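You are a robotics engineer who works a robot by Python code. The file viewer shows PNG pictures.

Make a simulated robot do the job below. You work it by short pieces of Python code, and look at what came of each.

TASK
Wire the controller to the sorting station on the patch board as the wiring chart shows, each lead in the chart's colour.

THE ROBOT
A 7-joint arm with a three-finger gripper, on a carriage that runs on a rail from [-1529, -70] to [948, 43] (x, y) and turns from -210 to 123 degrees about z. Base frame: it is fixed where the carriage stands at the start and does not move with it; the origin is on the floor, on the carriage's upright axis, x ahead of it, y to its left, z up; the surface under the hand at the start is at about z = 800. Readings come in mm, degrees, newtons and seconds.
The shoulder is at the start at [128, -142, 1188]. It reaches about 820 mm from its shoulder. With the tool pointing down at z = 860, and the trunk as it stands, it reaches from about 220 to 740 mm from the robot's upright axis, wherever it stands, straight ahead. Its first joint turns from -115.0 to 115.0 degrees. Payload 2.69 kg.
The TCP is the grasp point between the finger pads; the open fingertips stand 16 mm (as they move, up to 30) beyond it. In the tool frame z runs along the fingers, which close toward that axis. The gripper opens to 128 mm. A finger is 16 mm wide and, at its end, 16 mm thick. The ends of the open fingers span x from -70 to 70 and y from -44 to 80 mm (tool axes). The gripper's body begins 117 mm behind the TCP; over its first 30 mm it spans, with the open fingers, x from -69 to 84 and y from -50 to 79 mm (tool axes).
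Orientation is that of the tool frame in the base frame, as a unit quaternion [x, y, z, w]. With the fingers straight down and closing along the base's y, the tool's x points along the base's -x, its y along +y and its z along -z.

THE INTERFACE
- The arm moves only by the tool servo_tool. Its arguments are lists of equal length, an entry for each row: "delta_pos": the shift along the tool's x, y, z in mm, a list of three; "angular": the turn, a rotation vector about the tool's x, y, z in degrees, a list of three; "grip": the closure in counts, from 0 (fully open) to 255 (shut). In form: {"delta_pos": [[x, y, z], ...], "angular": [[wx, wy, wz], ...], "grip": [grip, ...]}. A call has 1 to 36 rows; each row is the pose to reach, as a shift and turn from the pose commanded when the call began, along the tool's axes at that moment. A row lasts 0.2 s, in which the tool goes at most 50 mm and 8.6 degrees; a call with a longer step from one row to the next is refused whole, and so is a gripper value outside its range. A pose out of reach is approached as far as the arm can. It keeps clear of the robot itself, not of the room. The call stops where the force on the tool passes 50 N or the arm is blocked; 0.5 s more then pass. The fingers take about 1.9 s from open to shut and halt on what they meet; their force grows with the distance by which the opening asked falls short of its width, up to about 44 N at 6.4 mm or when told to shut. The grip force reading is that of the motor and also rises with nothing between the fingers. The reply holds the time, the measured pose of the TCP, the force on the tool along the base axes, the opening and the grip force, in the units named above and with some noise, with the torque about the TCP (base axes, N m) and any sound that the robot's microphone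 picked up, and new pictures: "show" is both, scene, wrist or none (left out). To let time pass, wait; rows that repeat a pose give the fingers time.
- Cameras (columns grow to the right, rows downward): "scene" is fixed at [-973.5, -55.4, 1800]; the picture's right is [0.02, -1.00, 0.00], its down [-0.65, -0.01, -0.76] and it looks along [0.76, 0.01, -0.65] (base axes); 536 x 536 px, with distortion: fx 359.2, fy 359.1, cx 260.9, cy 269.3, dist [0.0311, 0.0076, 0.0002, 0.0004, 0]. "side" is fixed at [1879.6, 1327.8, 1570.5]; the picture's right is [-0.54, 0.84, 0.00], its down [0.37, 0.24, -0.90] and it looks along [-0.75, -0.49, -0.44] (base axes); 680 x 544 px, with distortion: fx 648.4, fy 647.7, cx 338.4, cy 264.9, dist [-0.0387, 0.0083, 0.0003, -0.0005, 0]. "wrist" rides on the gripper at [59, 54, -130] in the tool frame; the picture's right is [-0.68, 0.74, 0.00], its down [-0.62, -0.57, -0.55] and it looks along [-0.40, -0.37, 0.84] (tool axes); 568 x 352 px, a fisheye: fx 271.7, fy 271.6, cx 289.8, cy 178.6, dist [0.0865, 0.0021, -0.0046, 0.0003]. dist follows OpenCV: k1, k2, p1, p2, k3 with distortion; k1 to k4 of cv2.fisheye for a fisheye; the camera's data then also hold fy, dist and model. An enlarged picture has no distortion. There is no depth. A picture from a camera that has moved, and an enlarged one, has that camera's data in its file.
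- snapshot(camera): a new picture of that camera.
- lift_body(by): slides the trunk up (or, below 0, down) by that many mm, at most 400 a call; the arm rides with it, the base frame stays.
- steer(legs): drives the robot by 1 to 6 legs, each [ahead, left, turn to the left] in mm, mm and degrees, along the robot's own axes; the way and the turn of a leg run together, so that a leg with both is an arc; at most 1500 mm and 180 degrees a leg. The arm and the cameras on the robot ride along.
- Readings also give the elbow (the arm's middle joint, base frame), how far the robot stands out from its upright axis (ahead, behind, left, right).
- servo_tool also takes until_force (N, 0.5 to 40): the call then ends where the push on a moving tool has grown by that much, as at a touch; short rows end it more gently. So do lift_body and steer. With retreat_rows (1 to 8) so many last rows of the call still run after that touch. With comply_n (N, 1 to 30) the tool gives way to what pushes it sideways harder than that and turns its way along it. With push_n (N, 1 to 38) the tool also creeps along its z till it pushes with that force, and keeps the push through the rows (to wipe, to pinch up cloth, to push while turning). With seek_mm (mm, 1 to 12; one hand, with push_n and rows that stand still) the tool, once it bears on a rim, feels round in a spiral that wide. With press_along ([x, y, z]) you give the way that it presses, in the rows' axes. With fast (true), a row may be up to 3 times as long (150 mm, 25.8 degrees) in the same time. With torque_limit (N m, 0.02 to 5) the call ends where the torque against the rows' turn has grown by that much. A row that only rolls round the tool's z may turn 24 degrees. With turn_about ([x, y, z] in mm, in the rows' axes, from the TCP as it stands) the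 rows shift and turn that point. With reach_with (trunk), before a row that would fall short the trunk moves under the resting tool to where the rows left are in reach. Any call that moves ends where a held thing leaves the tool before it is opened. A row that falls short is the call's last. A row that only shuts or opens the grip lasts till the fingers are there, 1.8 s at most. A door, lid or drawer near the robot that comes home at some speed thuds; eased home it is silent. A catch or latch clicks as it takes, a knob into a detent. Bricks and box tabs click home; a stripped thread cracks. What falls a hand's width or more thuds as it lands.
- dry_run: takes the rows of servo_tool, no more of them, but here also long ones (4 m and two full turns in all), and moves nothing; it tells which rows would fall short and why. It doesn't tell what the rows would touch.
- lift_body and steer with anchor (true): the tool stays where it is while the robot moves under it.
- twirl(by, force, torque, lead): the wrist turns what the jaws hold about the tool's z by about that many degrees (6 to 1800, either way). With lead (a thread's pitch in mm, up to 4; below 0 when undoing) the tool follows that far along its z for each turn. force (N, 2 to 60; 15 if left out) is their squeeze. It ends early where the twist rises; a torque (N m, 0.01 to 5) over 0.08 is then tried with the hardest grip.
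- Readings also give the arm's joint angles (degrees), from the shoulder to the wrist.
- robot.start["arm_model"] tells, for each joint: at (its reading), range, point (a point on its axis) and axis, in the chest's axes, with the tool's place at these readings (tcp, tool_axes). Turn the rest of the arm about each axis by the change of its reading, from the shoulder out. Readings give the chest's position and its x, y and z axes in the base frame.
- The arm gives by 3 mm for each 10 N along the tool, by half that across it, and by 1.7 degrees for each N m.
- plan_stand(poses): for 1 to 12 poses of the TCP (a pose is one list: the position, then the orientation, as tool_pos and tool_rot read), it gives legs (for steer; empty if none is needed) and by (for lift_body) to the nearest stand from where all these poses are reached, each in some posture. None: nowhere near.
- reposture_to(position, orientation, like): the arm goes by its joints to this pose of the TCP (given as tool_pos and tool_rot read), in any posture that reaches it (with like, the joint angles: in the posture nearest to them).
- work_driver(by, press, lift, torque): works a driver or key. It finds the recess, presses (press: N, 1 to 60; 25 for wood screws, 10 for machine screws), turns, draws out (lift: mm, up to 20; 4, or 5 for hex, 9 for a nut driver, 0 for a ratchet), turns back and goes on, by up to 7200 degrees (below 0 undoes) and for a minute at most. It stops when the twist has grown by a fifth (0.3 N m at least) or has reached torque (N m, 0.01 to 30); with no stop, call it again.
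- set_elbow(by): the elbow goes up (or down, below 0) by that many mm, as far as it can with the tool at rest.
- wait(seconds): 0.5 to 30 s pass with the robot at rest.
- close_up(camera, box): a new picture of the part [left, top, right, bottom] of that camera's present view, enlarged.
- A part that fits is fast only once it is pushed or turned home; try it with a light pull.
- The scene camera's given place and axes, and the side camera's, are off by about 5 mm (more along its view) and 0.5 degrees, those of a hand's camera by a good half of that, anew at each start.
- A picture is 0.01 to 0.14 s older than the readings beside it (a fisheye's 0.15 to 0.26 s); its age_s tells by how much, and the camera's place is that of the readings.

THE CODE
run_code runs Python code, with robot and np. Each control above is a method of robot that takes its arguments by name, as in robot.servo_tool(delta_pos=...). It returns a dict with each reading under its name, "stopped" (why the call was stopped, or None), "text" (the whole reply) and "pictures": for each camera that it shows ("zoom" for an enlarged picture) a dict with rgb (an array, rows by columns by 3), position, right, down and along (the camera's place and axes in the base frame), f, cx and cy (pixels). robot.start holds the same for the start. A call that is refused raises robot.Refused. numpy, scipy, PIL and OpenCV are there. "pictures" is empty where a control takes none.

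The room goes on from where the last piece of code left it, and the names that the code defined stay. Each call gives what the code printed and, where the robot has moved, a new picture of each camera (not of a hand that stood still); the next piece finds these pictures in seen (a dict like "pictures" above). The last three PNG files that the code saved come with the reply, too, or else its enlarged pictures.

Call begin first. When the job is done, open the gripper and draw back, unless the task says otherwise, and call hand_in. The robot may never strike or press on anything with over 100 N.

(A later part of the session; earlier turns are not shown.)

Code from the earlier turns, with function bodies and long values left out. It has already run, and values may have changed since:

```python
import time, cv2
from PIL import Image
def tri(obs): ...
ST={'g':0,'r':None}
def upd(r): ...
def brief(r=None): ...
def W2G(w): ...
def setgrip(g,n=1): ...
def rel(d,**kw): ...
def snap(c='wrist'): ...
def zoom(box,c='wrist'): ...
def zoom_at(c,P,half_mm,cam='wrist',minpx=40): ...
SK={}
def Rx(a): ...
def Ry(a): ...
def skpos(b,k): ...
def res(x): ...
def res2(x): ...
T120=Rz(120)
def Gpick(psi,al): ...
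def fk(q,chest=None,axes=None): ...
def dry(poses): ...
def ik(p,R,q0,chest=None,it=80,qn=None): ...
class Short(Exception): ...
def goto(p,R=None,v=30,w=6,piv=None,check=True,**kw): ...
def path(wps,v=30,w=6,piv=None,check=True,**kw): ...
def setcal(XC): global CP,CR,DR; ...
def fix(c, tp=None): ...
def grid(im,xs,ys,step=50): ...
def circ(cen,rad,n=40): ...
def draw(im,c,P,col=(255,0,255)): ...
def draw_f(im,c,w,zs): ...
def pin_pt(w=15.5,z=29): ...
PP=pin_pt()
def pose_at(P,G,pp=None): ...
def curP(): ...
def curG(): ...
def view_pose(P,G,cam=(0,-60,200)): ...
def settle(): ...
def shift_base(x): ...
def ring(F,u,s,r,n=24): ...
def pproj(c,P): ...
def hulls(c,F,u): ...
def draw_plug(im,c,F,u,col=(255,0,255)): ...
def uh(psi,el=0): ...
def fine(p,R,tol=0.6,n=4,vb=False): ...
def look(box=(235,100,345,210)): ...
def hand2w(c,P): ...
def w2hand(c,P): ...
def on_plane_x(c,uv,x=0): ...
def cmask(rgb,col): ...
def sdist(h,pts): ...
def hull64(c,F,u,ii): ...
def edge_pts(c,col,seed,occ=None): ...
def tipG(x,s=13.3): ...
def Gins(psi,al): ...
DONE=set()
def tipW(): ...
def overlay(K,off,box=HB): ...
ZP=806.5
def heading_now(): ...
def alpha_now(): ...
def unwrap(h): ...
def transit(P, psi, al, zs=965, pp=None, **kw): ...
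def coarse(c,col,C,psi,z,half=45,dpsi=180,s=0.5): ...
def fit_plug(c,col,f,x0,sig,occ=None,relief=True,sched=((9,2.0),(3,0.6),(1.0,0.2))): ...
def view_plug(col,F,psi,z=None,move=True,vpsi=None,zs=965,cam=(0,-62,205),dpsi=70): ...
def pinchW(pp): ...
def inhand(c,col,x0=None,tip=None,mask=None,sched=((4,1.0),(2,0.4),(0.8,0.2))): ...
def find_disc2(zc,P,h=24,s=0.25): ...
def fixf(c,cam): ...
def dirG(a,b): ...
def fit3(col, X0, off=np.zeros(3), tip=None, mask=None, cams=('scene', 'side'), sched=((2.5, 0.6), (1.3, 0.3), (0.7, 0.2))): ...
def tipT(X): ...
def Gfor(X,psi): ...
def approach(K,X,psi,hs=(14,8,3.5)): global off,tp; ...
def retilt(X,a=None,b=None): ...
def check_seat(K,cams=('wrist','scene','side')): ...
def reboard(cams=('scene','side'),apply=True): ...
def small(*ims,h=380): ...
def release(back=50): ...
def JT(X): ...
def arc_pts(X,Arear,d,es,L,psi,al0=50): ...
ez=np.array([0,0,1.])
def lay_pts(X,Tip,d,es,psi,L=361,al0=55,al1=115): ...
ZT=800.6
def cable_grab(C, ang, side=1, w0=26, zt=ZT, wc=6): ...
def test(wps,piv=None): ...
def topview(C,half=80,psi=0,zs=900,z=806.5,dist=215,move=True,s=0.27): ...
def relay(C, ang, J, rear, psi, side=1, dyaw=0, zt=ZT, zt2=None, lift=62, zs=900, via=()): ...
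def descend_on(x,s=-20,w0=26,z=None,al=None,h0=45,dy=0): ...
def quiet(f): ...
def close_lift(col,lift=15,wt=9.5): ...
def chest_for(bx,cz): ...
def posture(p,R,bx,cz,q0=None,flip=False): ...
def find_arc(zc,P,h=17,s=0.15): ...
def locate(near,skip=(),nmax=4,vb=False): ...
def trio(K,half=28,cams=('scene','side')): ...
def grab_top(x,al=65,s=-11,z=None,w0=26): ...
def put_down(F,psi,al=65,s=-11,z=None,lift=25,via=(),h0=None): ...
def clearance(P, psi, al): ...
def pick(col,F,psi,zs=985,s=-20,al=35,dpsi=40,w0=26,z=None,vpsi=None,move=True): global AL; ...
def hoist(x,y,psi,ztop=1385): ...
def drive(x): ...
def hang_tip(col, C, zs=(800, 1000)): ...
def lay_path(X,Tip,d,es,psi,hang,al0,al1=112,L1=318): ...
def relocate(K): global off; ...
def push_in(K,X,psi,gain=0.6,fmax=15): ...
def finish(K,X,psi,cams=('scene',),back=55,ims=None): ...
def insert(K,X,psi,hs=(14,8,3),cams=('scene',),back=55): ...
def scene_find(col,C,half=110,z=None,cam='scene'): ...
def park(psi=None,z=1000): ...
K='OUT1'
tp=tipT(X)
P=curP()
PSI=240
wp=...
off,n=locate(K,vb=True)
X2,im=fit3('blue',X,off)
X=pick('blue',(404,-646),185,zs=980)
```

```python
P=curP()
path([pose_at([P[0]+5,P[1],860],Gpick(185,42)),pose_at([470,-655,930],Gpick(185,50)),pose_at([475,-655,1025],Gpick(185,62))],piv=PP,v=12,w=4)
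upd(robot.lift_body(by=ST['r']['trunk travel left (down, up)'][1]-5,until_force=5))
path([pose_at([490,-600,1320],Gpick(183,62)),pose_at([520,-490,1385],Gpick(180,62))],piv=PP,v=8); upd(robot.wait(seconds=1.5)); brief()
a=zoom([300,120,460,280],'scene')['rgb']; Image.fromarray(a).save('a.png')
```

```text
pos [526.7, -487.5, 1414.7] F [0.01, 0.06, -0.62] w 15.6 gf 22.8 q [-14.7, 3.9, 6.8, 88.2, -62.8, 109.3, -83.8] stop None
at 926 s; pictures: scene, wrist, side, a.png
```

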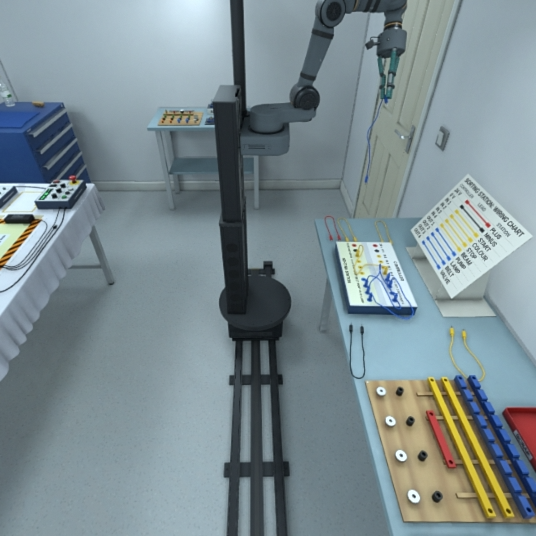

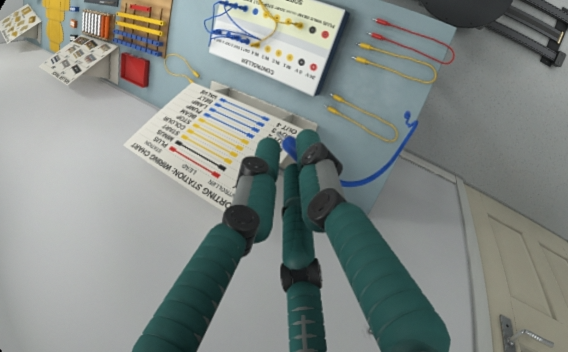

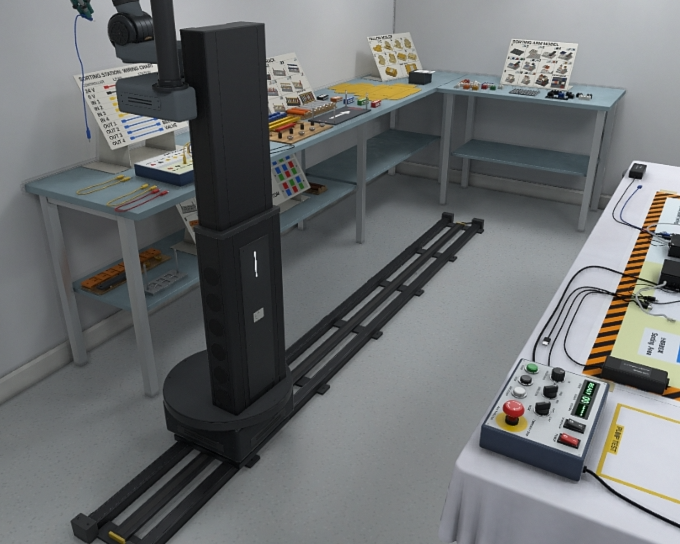

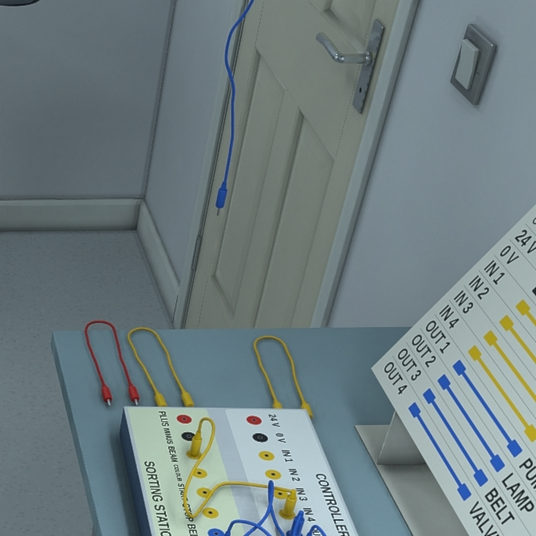

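```python
def hang_find(col,C,show=True):
    # the hanging plug: search a vertical plug model in both fixed cameras
    V=[];M=[]
    for cam in ('scene','side'):
        c=fixf(snap(cam),cam); z=fixf(zoom_at(c,C,130,cam),cam); V.append(z); m=cmask(z['rgb'],col).astype(np.uint8)
        k=int(7.5*z['f']/np.linalg.norm(np.array(C)-z['position']))|1
        m=cv2.morphologyEx(m,cv2.MORPH_OPEN,cv2.getStructuringElement(cv2.MORPH_ELLIPSE,(k,k))); n,lab,st,ce=cv2.connectedComponentsWithStats(m); M.append([ce[i] for i in range(1,n) if st[i,4]<(k*5)**2])
    best=None
    for a in M[0]:
        for b in M[1]:
            P,e=tri([(V[0],a),(V[1],b)]); sc=e[0]+np.linalg.norm(P-C)*0.03
            if best is None or sc<best[0]: best=(sc,P,e)
    T=best[1]-[0,0,27]; ims=[]
    for z in V: im=z['rgb'].copy(); draw_plug(im,z,T+[0,0,13.3],-ez); ims.append(im)
    print('hanging tip',T,best[2]); return T,small(*ims,h=300)
drive(-110)
path([pose_at([-200,-490,1370],Gpick(130,70)),pose_at([-250,-470,1330],Gpick(85,75))],piv=PP,v=10,w=4); upd(robot.wait(seconds=2)); brief()
T,im=hang_find('blue',np.array([-250,-515,980.])); Image.fromarray(im).save('a.png'); J0=ST['p']+ST['R'].apply(JT(X)); print(J0-T)
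```

```text
base [-106.2, -3.4, -91.3] None
pos [-249.2, -468.5, 1360.8] F [0.06, 0.16, -0.31] w 15.6 gf 22.3 q [-4.4, 28.8, 17.3, 80.8, -45.1, 117.9, -30.6] stop None
hanging tip [-256.84 -526.34  955.68] [0.72, 0.72]
[  6.49  44.97 385.88]
at 942 s; pictures: scene, wrist, side, a.png
```

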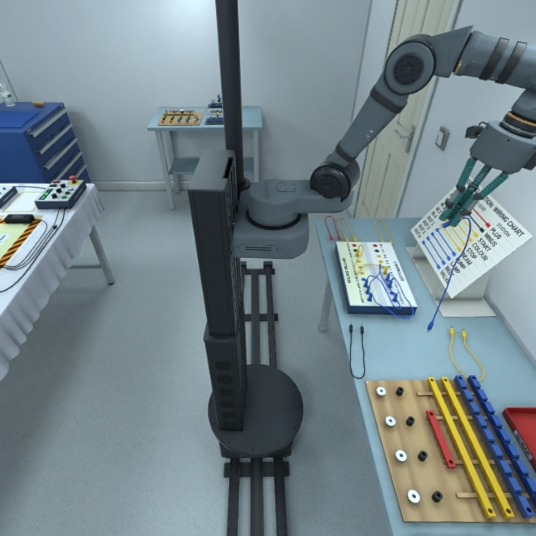

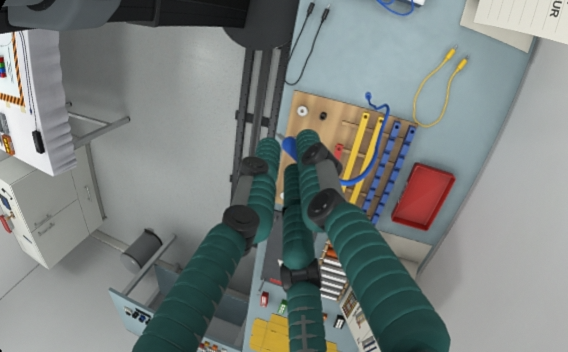

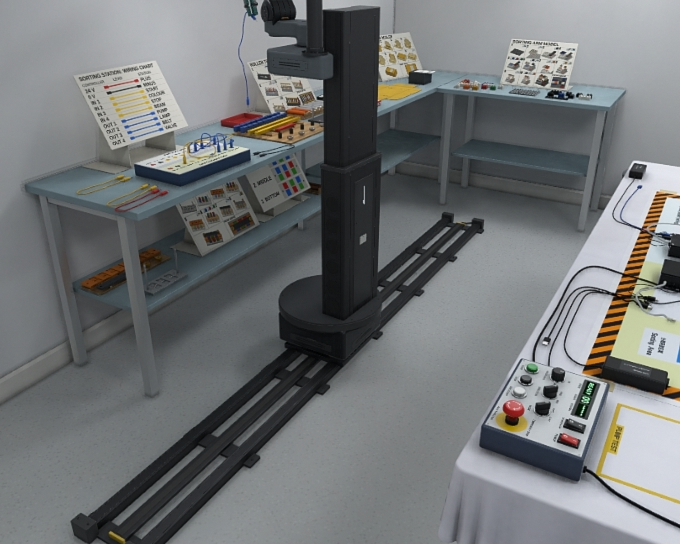

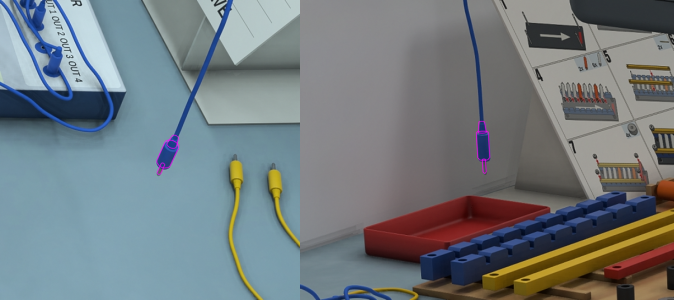

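```python
hang=J0-T; Tip=np.array([-258,-490,ZT]); d=10; PSI=88
rel([Tip[0]-T[0],Tip[1]-T[1],0],v=8); upd(robot.lift_body(by=-(T[2]-ZT-12))); upd(robot.wait(seconds=1.5))
path(lay_path(X,Tip,d,[90,85,80,75,70,65,55],PSI,hang,75,L1=310),v=8,w=3,piv=PP); settle()
upd(robot.lift_body(by=1125-ST['r']['chest position'][2],anchor=True)); shift_base(150)
path(lay_path(X,Tip,d,[45,35],PSI,hang,75,L1=310),v=10,w=3,piv=PP); shift_base(470); brief()
K='BELT'; tp=tipT(X)
path([pose_at(SK[K]+[-15,10,70],Gfor(X,PSI),tp),pose_at(SK[K]+[-5,6,45],Gfor(X,PSI),tp),pose_at(SK[K]+[0,0,24],Gfor(X,PSI),tp)],v=10,w=3,piv=PP); settle(); brief()
b=zoom([335,245,465,375],'scene')['rgb']
off,n=locate(K,vb=True); X2,im=fit3('blue',X,off,cams=('scene',)); Image.fromarray(small(b,im,h=420)).save('a.png')
```

```text
base [148.4, 6.0, -91.4] None
base [474.9, 22.1, -91.5] None
pos [41.8, -418.6, 997.2] F [0.2, -0.1, 0.4] w 15.6 gf 21.7 q [23.7, 40.0, 31.1, 89.1, -0.8, 63.5, -59.7] stop None
pos [87.2, -400.9, 926.1] F [-0.07, -0.2, -0.31] w 15.6 gf 22.0 q [16.1, 62.5, 34.3, 116.0, 48.1, 45.1, -111.0] stop None
loc [('BELT', 1, np.float64(9.55)), ('STOP', 0.9, np.float64(9.6)), ('START', 0.8, np.float64(9.6)), ('IN3', 1.0, np.float64(9.57))] [ 1.11  0.25 -0.38] res 0.07
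fit3 [-0.59  2.93 44.14 39.71 -1.14] [127, 27] [0.22, 0.17]
at 978 s; pictures: scene, wrist, side, a.png
```

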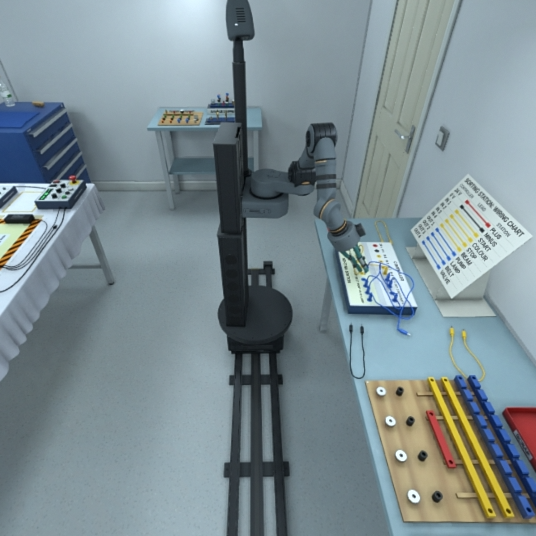

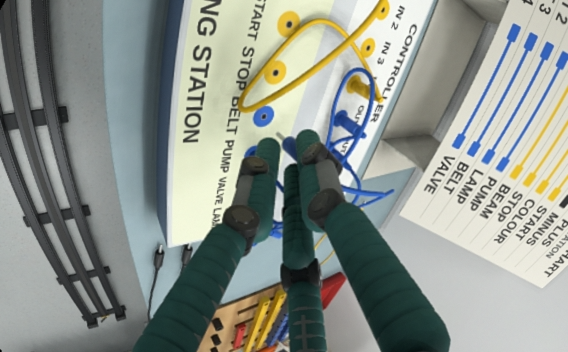

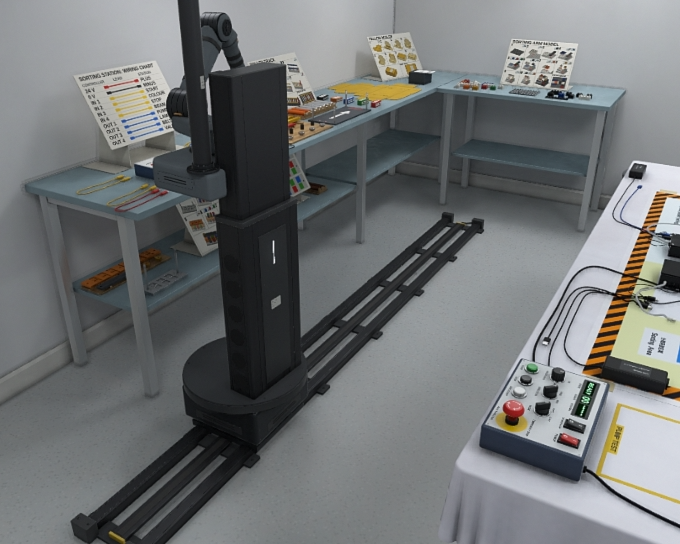

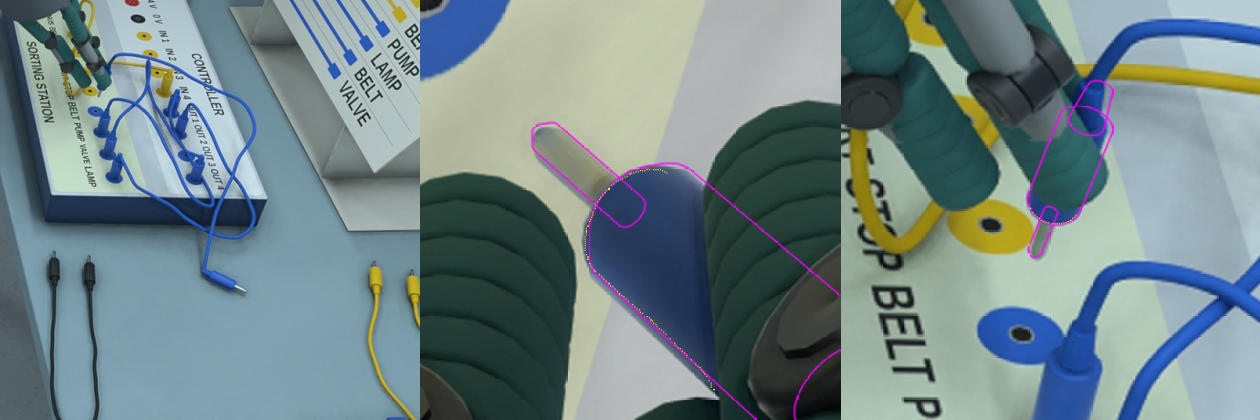

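```python
X=(3*X+X2)/4
ok=insert(K,X,PSI); brief()
```

```text
h 14 [ 0.96 -0.11 14.48] 4 [-0.14, -0.02, -0.37]
h 8 [ 0.44 -0.31  7.16] 4 [-0.02, -0.1, -0.21]
h 3 [-1.32  0.15  3.66] 4 [-0.29, 0.11, -0.1]
entry [-0.04 -0.72 -4.19] [0.24, -0.07, 2.58]
push [ -0.2    1.01 -13.45] 4 stopped True [-0.57, 0.91, 2.48] 15.6
inserted True
pos [89.6, -366.9, 942.3] F [0.25, 0.06, -0.37] w 26.7 gf 0.0 q [17.6, 67.5, 30.7, 119.1, 44.5, 49.7, -115.8] stop None
at 995 s; pictures: scene, wrist, side, a.png
```

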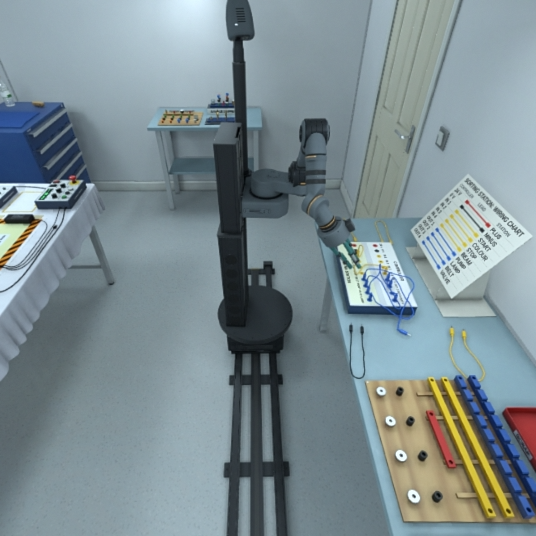

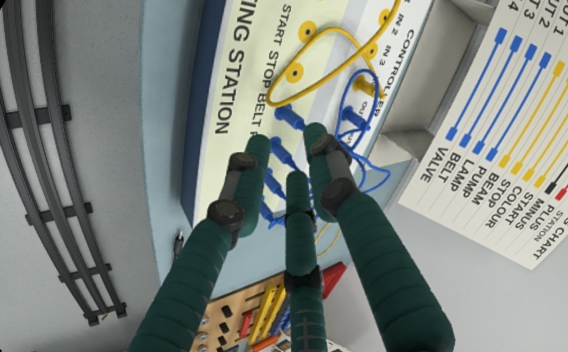

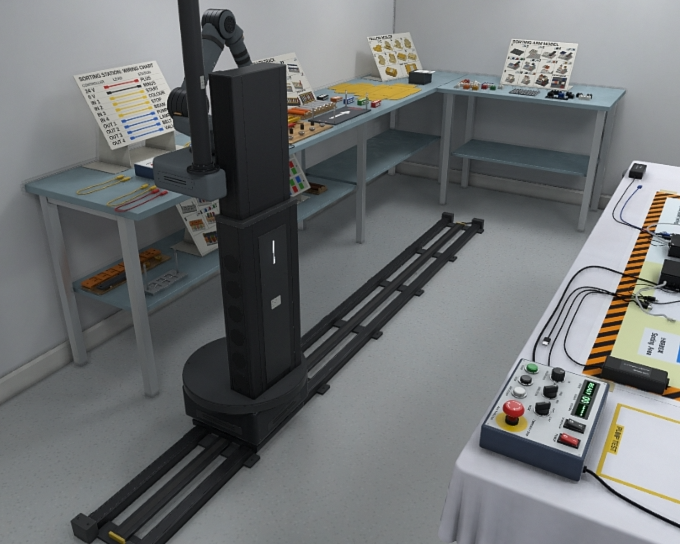

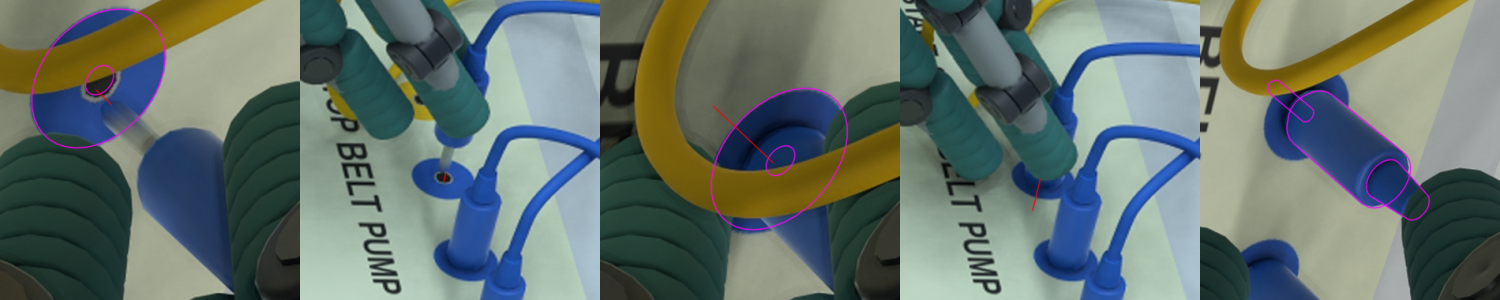

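```python
park(130); drive(-230)
x=scene_find('blue',(-150,-545),half=45)
x,e,imv=view_plug('blue',x[:2],x[2],zs=1000,dpsi=30,vpsi=200,cam=(0,-66,225)); brief()
for al in (35,38,41,45): print(al,clearance(np.array([x[0],x[1],ZP])-20.5*uh(x[2]),x[2],al))
Image.fromarray(small(imv,zoom([350,250,430,345],'scene')['rgb'],zoom([170,115,270,185],'side')['rgb'],h=480)).save('a.png')
```

```text
base [-255.9, -10.2, -90.2] None
scene find [-146.2  -535.84  232.  ] 424
plug [-142.97 -536.24  235.02] score 594 err 0.13 215
pos [-110.5, -532.3, 893.9] F [-0.01, 0.2, -0.16] w 27.0 gf 0.1 q [-29.7, 8.5, 31.6, 117.6, -28.7, 37.6, -52.4] stop None
35 {'board': np.float64(2.1), 'plug': (np.float64(0.0), 'LAMP'), 'chart': np.float64(198.6)}
38 {'board': np.float64(7.0), 'plug': (np.float64(0.0), 'LAMP'), 'chart': np.float64(191.8)}
41 {'board': np.float64(12.7), 'plug': (np.float64(0.0), 'LAMP'), 'chart': np.float64(191.5)}
45 {'board': np.float64(21.1), 'plug': (np.float64(1.4), 'LAMP'), 'chart': np.float64(174.9)}
at 1008 s; pictures: scene, wrist, side, a.png
```

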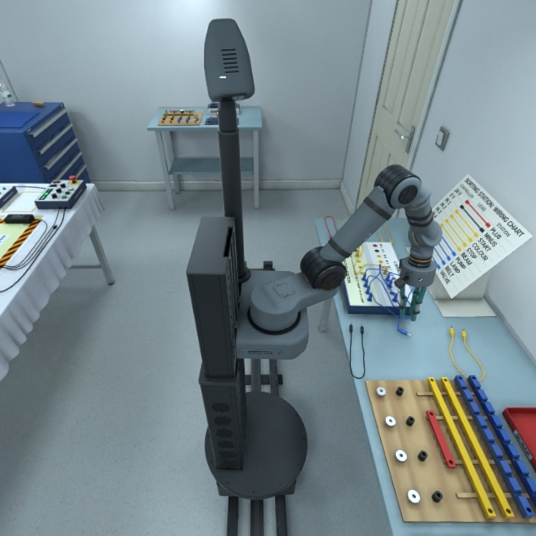

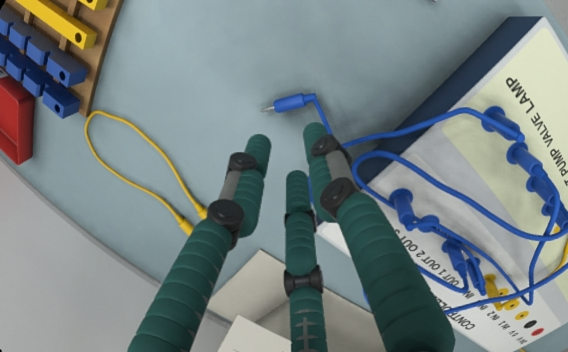

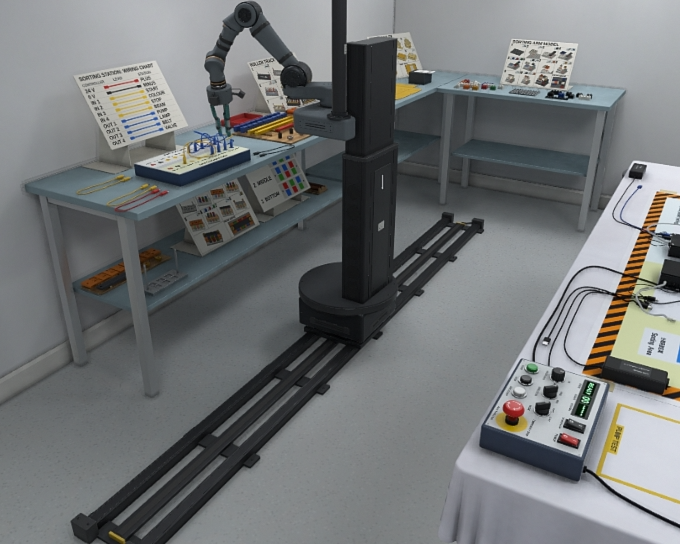

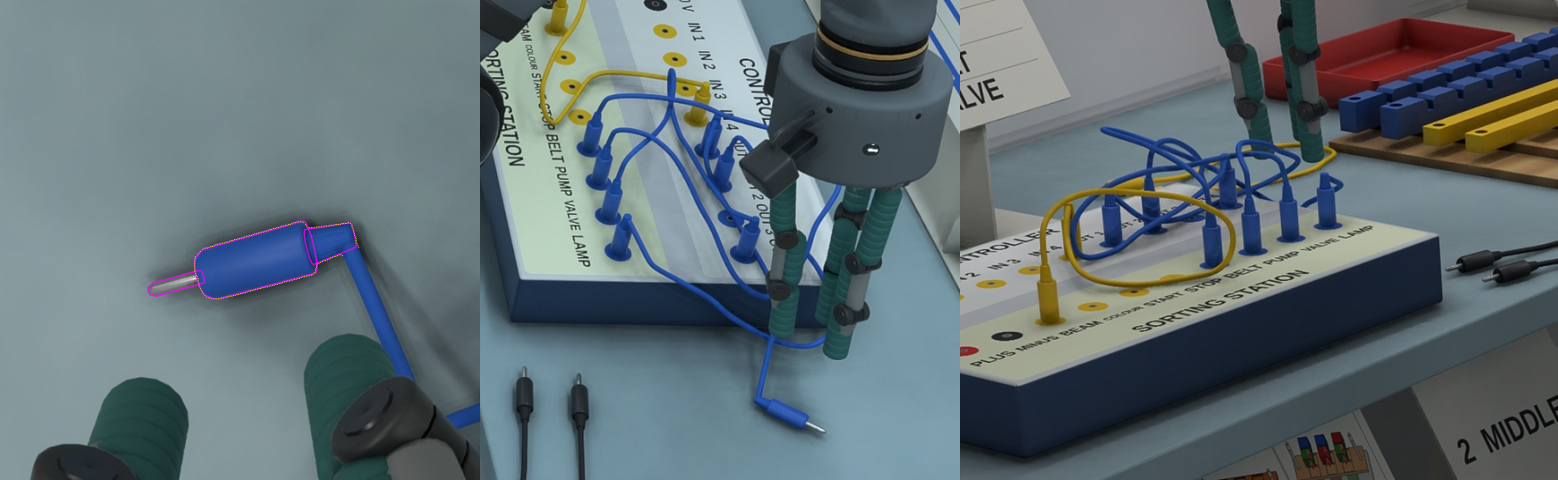

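```python
print(clearance(np.array([x[0],x[1],ZP])-11*uh(x[2]),x[2],65),clearance(np.array([-190,-550,ZP])-20*uh(245),245,35))
transit(np.array([x[0],x[1],860])-uh(x[2])*11,x[2],68,zs=860)
grab_top(x); put_down((-190,-550),245,lift=15)
x,e,imv=view_plug('blue',(-190,-550),245,zs=860,dpsi=60,vpsi=220); brief()
for al in (35,38): print(al,clearance(np.array([x[0],x[1],ZP])-20.5*uh(x[2]),x[2],al))
Image.fromarray(imv).save('a.png')
```

```text
{'board': np.float64(74.0), 'plug': (np.float64(48.2), 'OUT4'), 'chart': np.float64(155.2)} {'board': np.float64(56.3), 'plug': (np.float64(37.4), 'LAMP'), 'chart': np.float64(204.7)}
touch along,side,z [ 0.17  1.74 -2.81]
w 16.1 gf 12.6
plug [-190.7  -541.65  215.49] score 597 err 0.12 205
pos [-154.4, -544.8, 875.6] F [0.32, 0.0, 0.33] w 27.0 gf 0.0 q [-20.0, 3.3, 31.9, 124.5, -31.1, 24.8, -66.9] stop None
35 {'board': np.float64(6.3), 'plug': (np.float64(0.0), 'LAMP'), 'chart': np.float64(151.4)}
38 {'board': np.float64(13.8), 'plug': (np.float64(5.3), 'LAMP'), 'chart': np.float64(152.3)}
at 1034 s; pictures: scene, wrist, side, a.png
```

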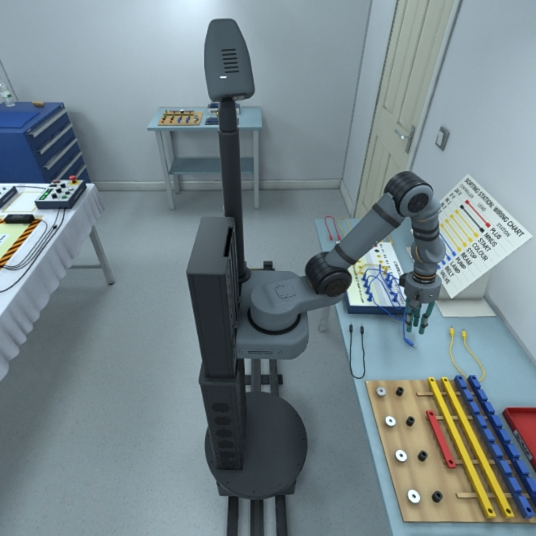

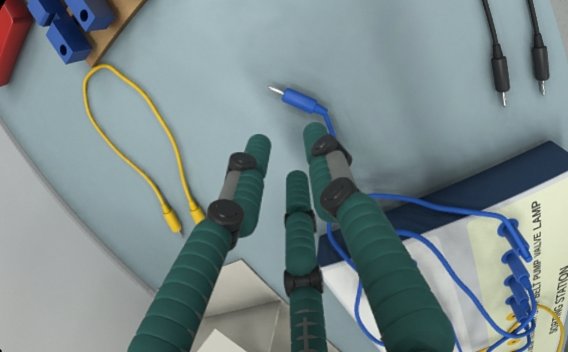

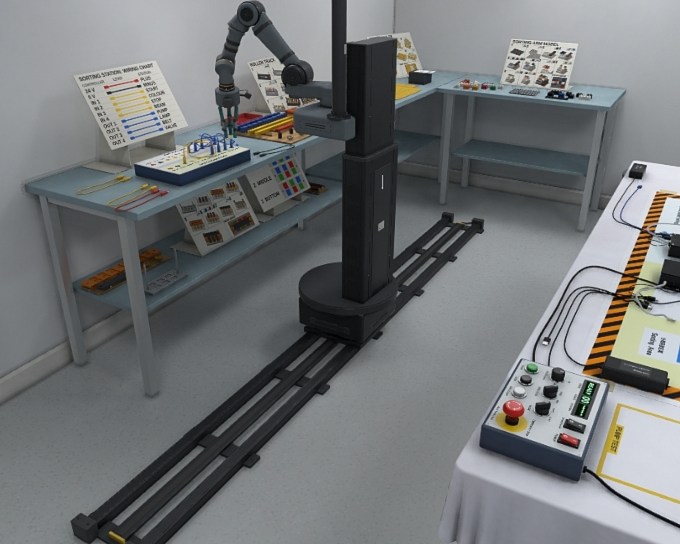

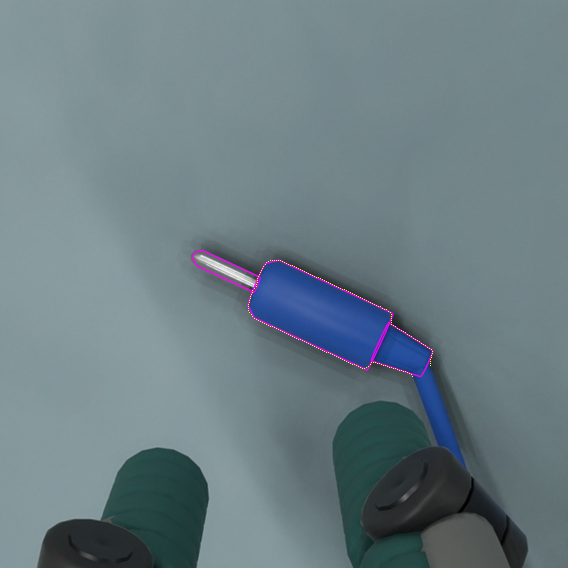

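```python
print(clearance(np.array([x[0],x[1],ZP])-21*uh(x[2]),x[2],40))
shift_base(-330)
descend_on(x,s=-21.3,al=40); im0=look()['rgb']; AL=40
X,im=close_lift('blue'); AL=35; Image.fromarray(small(im0,im)).save('a.png'); brief()
```

```text
{'board': np.float64(18.7), 'plug': (np.float64(11.1), 'LAMP'), 'chart': np.float64(152.0)}
base [-333.7, -16.2, -90.5] None
touch along,side,z [0.2  0.27 5.64]
preload 1.48 w 13.0 10.0 gf 0.2 F [-0.47, -0.85, 1.39]
Traceback (most recent call last):
  File "code88", line 5, in <module>
    X,im=close_lift('blue'); AL=35; Image.fromarray(small(im0,im)).save('a.png'); brief()
         ~~~~~~~~~~^^^^^^^^
  File "code58", line 25, in close_lift
    if w2<13.5: raise Exception('no hold')
                ^^^^^^^^^^^^^^^^^^^^^^^^^^
Exception: no hold
at 1053 s; pictures: scene, wrist, side, 1698_zoom.png
```

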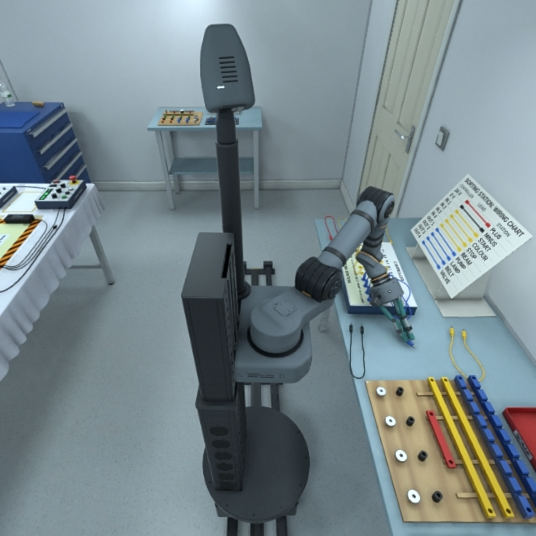

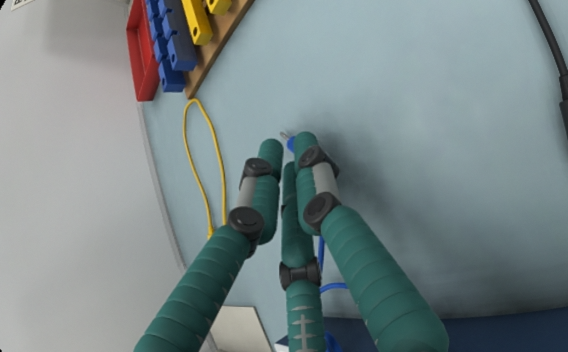

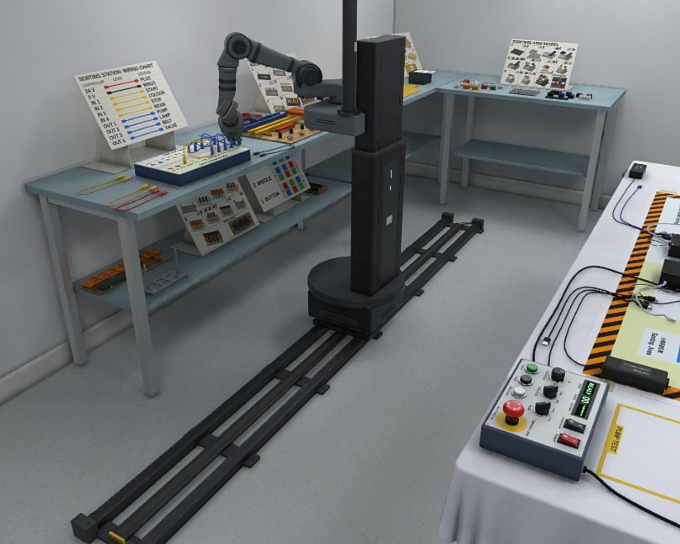

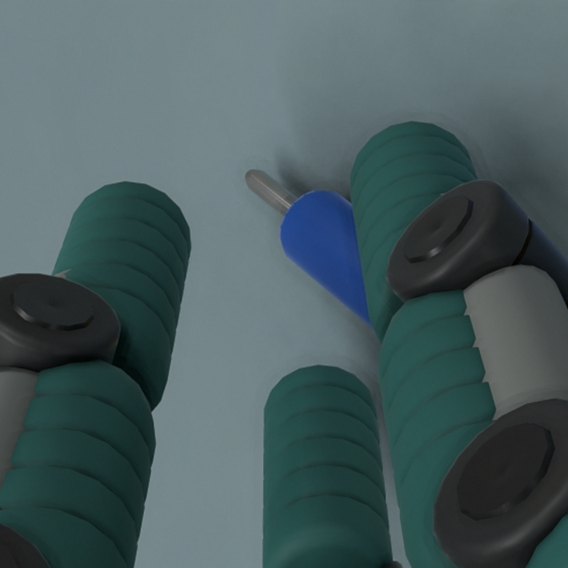

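```python
AL=35; print(ST['r']['ft_torque'],ST['r']['mean force'])
a=zoom([190,105,260,161],'side')['rgb']; b=zoom([355,270,425,350],'scene')['rgb']
setgrip(W2G(26),2); rel([0,0,50],v=6); settle()
Image.fromarray(small(a,b,h=500)).save('a.png')
```

```text
[0.15, -0.22, -0.04] [-0.47, -0.85, 1.39]
at 1056 s; pictures: scene, wrist, side, a.png
```

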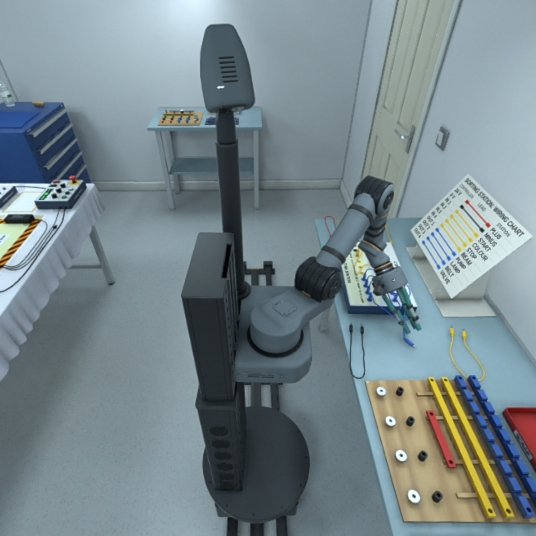

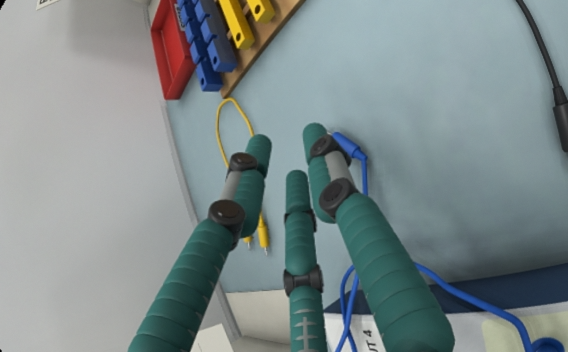

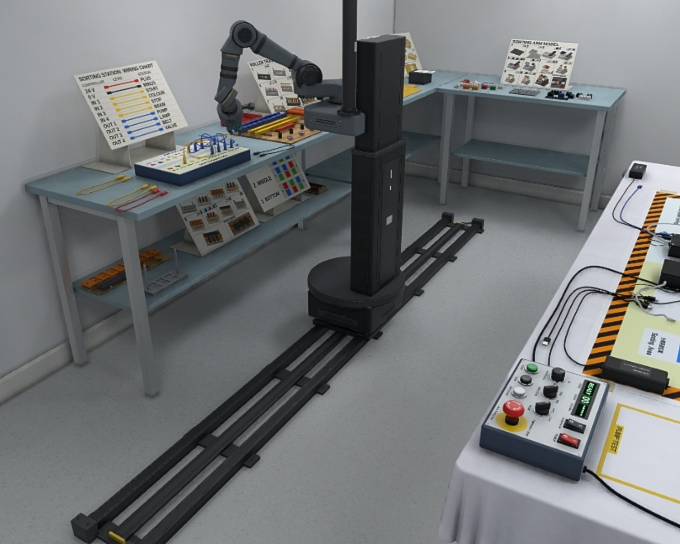

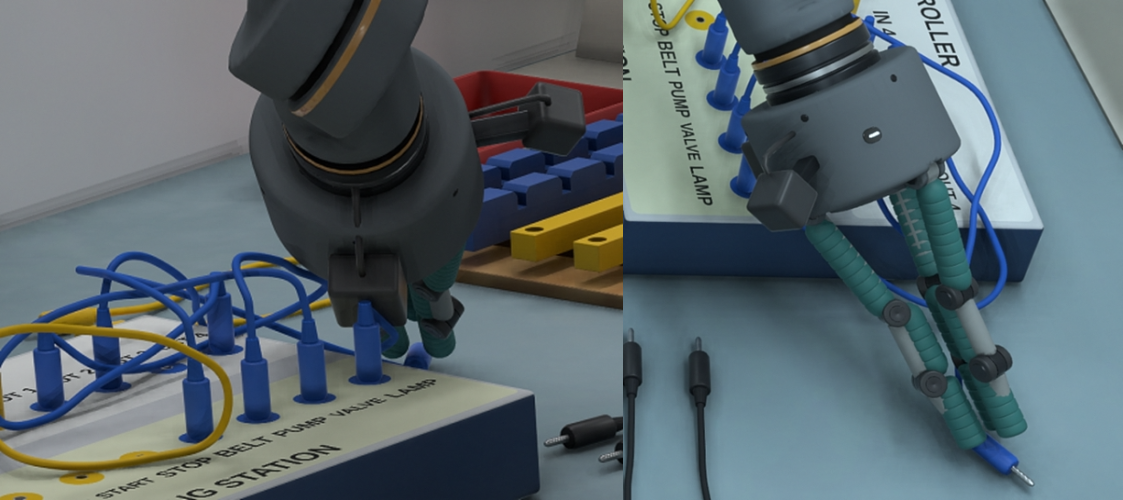

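```python
def handpts(w=26):
    pts=[]; r0=w/2+8
    for z in np.arange(-192,-116,8):
        for a in np.radians(np.arange(0,360,10)):
            r=np.interp(np.cos(3*(a-np.pi/2)),[-1,1],[51,63]); pts.append([r*np.cos(a),r*np.sin(a),z])
    for az in (90,210,330):
        for z,rc,rad in [(28,r0,8),(19,r0,8),(10,r0,8),(0,r0+3,11),(-10,r0+6,13),(-20,r0+4,11),(-30,r0+4,11),(-41,r0+4,11),(-52,r0+7,13),(-63,r0+9,9),(-75,r0*0.6+20,9),(-88,r0*0.4+27,9),(-100,38,9),(-115,42,10)]:
            for a in np.radians(np.arange(0,360,30)): pts.append([rc*np.cos(np.radians(az))+rad*np.cos(a),rc*np.sin(np.radians(az))+rad*np.sin(a),z])
    for xx in np.arange(-22,23,5.5):
        for z in np.arange(-172,-117,6):
            for y in (-60,-72): pts.append([xx,y,z])
    cg=T120.apply(CP)
    for d in np.array(np.meshgrid([-1,-.5,0,.5,1],[-1,-.5,0,.5,1],[-1,0,1])).reshape(3,-1).T: pts.append(cg+T120.apply(CR.apply(d*[18,18,16]+[0,0,-14])))
    return np.array(pts)
def clearance(P,psi,al,w=26):
    W=np.array(P)+Gpick(psi,al).apply(handpts(w)-T120.apply(PP))
    on=(W[:,0]>-56)&(W[:,0]<342)&(W[:,1]>-592)&(W[:,1]<-346); o={}
    o['board']=round(float(W[on,2].min()-850),1) if on.any() else None
    o['plug']=min((round(float(np.min(np.hypot(np.maximum(0,np.hypot(*(W[:,:2]-SK[k][:2]).T)-6),np.maximum(0,W[:,2]-888)))),1),k) for k in DONE)
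    m=(W[:,0]>-85)&(W[:,0]<368); v=W[m][:,1:]-[-692,904]; t=np.clip(v@[-0.52,0.854],0,300)
    o['chart']=round(float(np.linalg.norm(v-np.outer(t,[-0.52,0.854]),axis=1).min()),1) if m.any() else 999
    return o
print(clearance(np.array([x[0],x[1],ZP+5.6])-21.3*uh(x[2]),x[2],40))
print(clearance(np.array([-122,-482,ZP]),80,35))
path([pose_at(curP()+[-10,-10,0],Gpick(215,70))],piv=PP); shift_base(-200)
x,e,imv=view_plug('blue',x[:2],x[2],zs=860,dpsi=40,vpsi=205)
transit(np.array([x[0],x[1],860])-uh(x[2])*11,x[2],68,zs=860)
grab_top(x); put_down((-120,-463),80,lift=15,via=[(-170,-490,822)])
x,e,imv=view_plug('blue',(-120,-463),80,zs=860,dpsi=60); brief()
for al in (35,38): print(al,clearance(np.array([x[0],x[1],ZP])-20.5*uh(x[2]),x[2],al))
Image.fromarray(imv).save('a.png')
```

```text
{'board': 7.5, 'plug': (0.0, 'LAMP'), 'chart': 179.9}
{'board': 88.5, 'plug': (63.1, 'OUT4'), 'chart': 54.9}
base [-201.5, -10.1, -90.0] None
plug [-190.35 -542.32  215.59] score 598 err 0.12 218
touch along,side,z [-2.02 -0.58 -2.62]
touch along,side,z [ 1.18 -0.42 -3.52]
w 15.8 gf 11.9
plug [-120.62 -464.67   80.17] score 593 err 0.13 211
pos [-148.0, -491.0, 875.0] F [-0.02, -0.16, 0.03] w 26.0 gf 0.1 q [-23.1, 26.3, 34.2, 119.3, -8.9, 42.4, 24.4] stop None
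35 {'board': 88.5, 'plug': (65.5, 'OUT4'), 'chart': 52.6}
38 {'board': 86.4, 'plug': (65.2, 'OUT4'), 'chart': 62.4}
at 1096 s; pictures: scene, wrist, side, a.png
```

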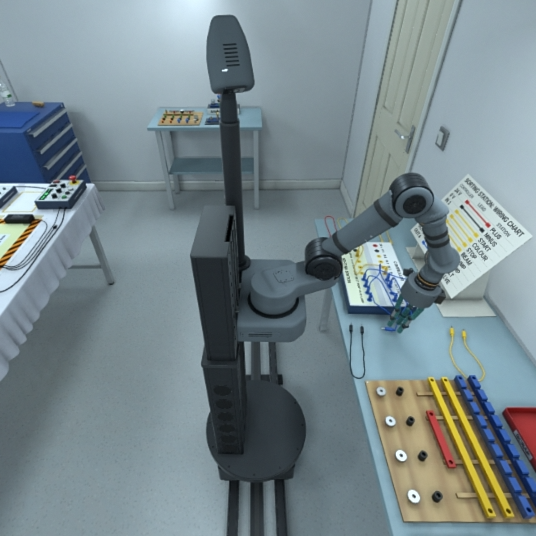

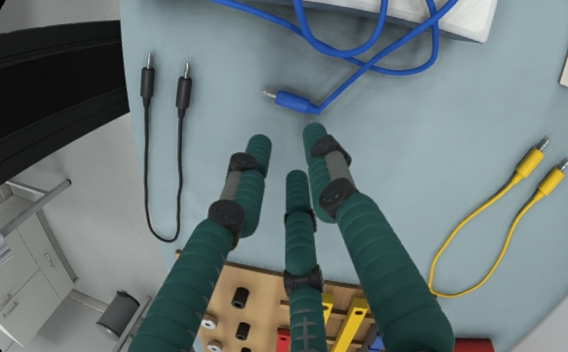

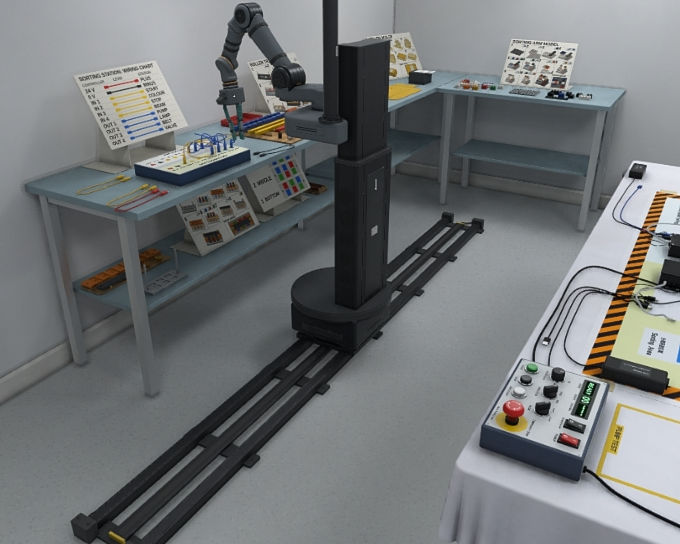

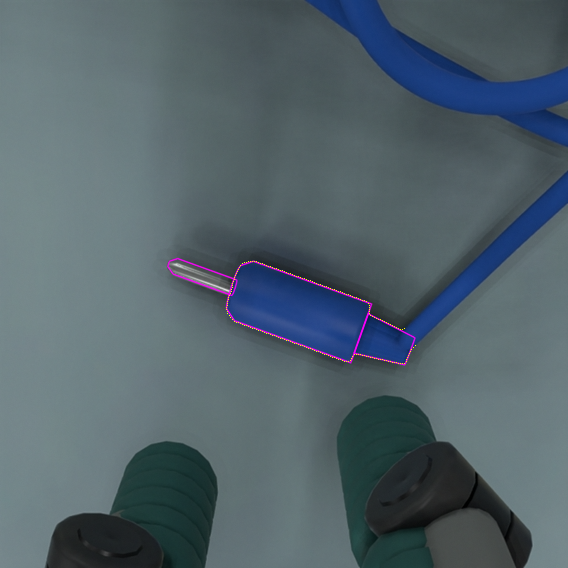

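```python
shift_base(-165)
e=descend_on(x,s=-20,al=36); im0=look()['rgb']; Image.fromarray(im0).save('a.png')
assert e[2]<2
AL=36; X,im=close_lift('blue'); AL=35; Image.fromarray(small(im0,im)).save('a.png'); brief()
```

```text
base [-163.5, -9.8, -89.8] None
touch along,side,z [-2.93  1.93  0.07]
touch along,side,z [0.03 0.11 0.47]
preload 2.85 w 16.3 15.8 gf 25.6 F [-0.29, 0.12, 3.22]
inhand [ 1.69 49.73 26.87] 0.09 pinch s 23.6 offset -1.4 w 15.6
pos [-127.9, -500.4, 847.0] F [-0.21, 0.03, 0.25] w 15.6 gf 25.8 q [1.4, -1.1, 85.5, 39.6, -44.9, 139.3, -15.1] stop None
at 1121 s; pictures: scene, wrist, side, a.png
```

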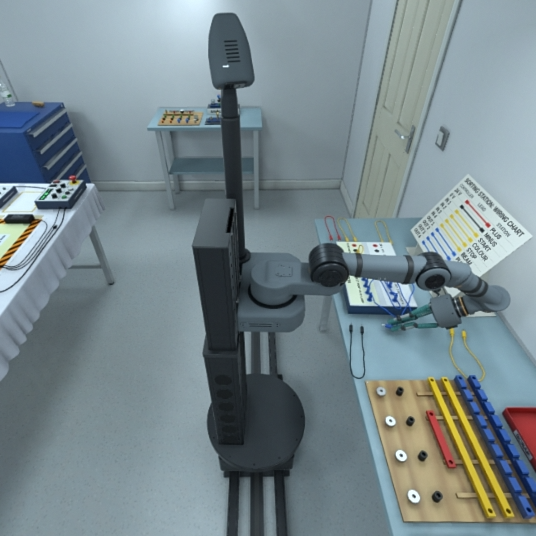

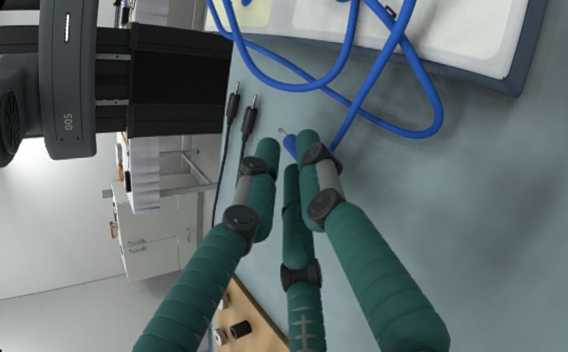

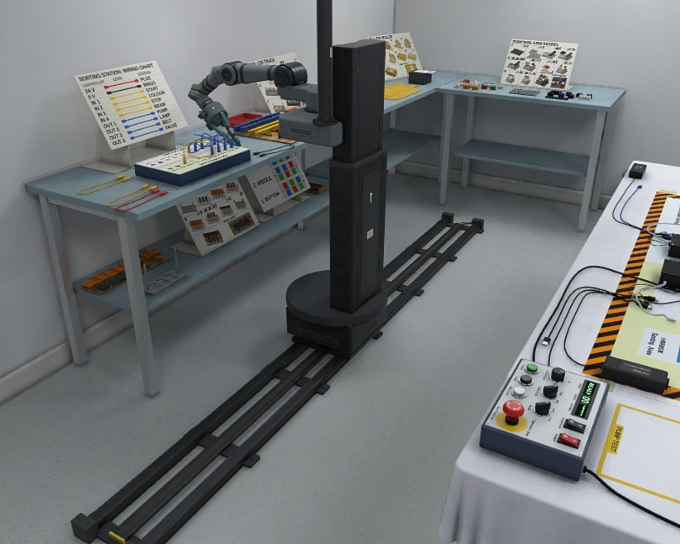

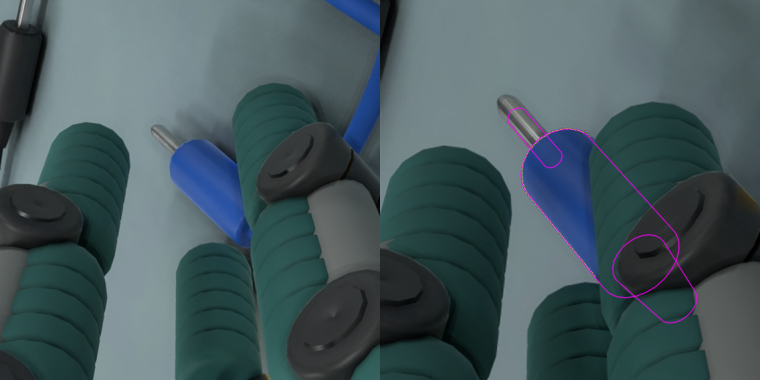

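```python
P=curP()
path([pose_at([P[0]-5,P[1]+5,860],Gpick(85,55)),pose_at([-130,-480,900],Gpick(130,85)),pose_at([-125,-475,910],Gpick(185,105))],v=10,w=4,piv=PP); settle(); brief()
X2,im=fit3('blue',[-2,2.5,45.5,35,-7],np.zeros(3),tip=(189,155),sched=((4,1),(2,0.5),(0.8,0.2))); Image.fromarray(im).save('a.png')
```

```text
pos [-140.8, -478.1, 934.3] F [0.13, 0.19, -0.19] w 15.6 gf 25.2 q [13.6, -10.6, 17.1, 133.6, 17.0, 39.7, -101.0] stop None
fit3 [-2.31  2.58 45.45 35.01 -6.09] [139, 20, 71] [0.18, 0.56, 0.33]
at 1128 s; pictures: scene, wrist, side, a.png
```

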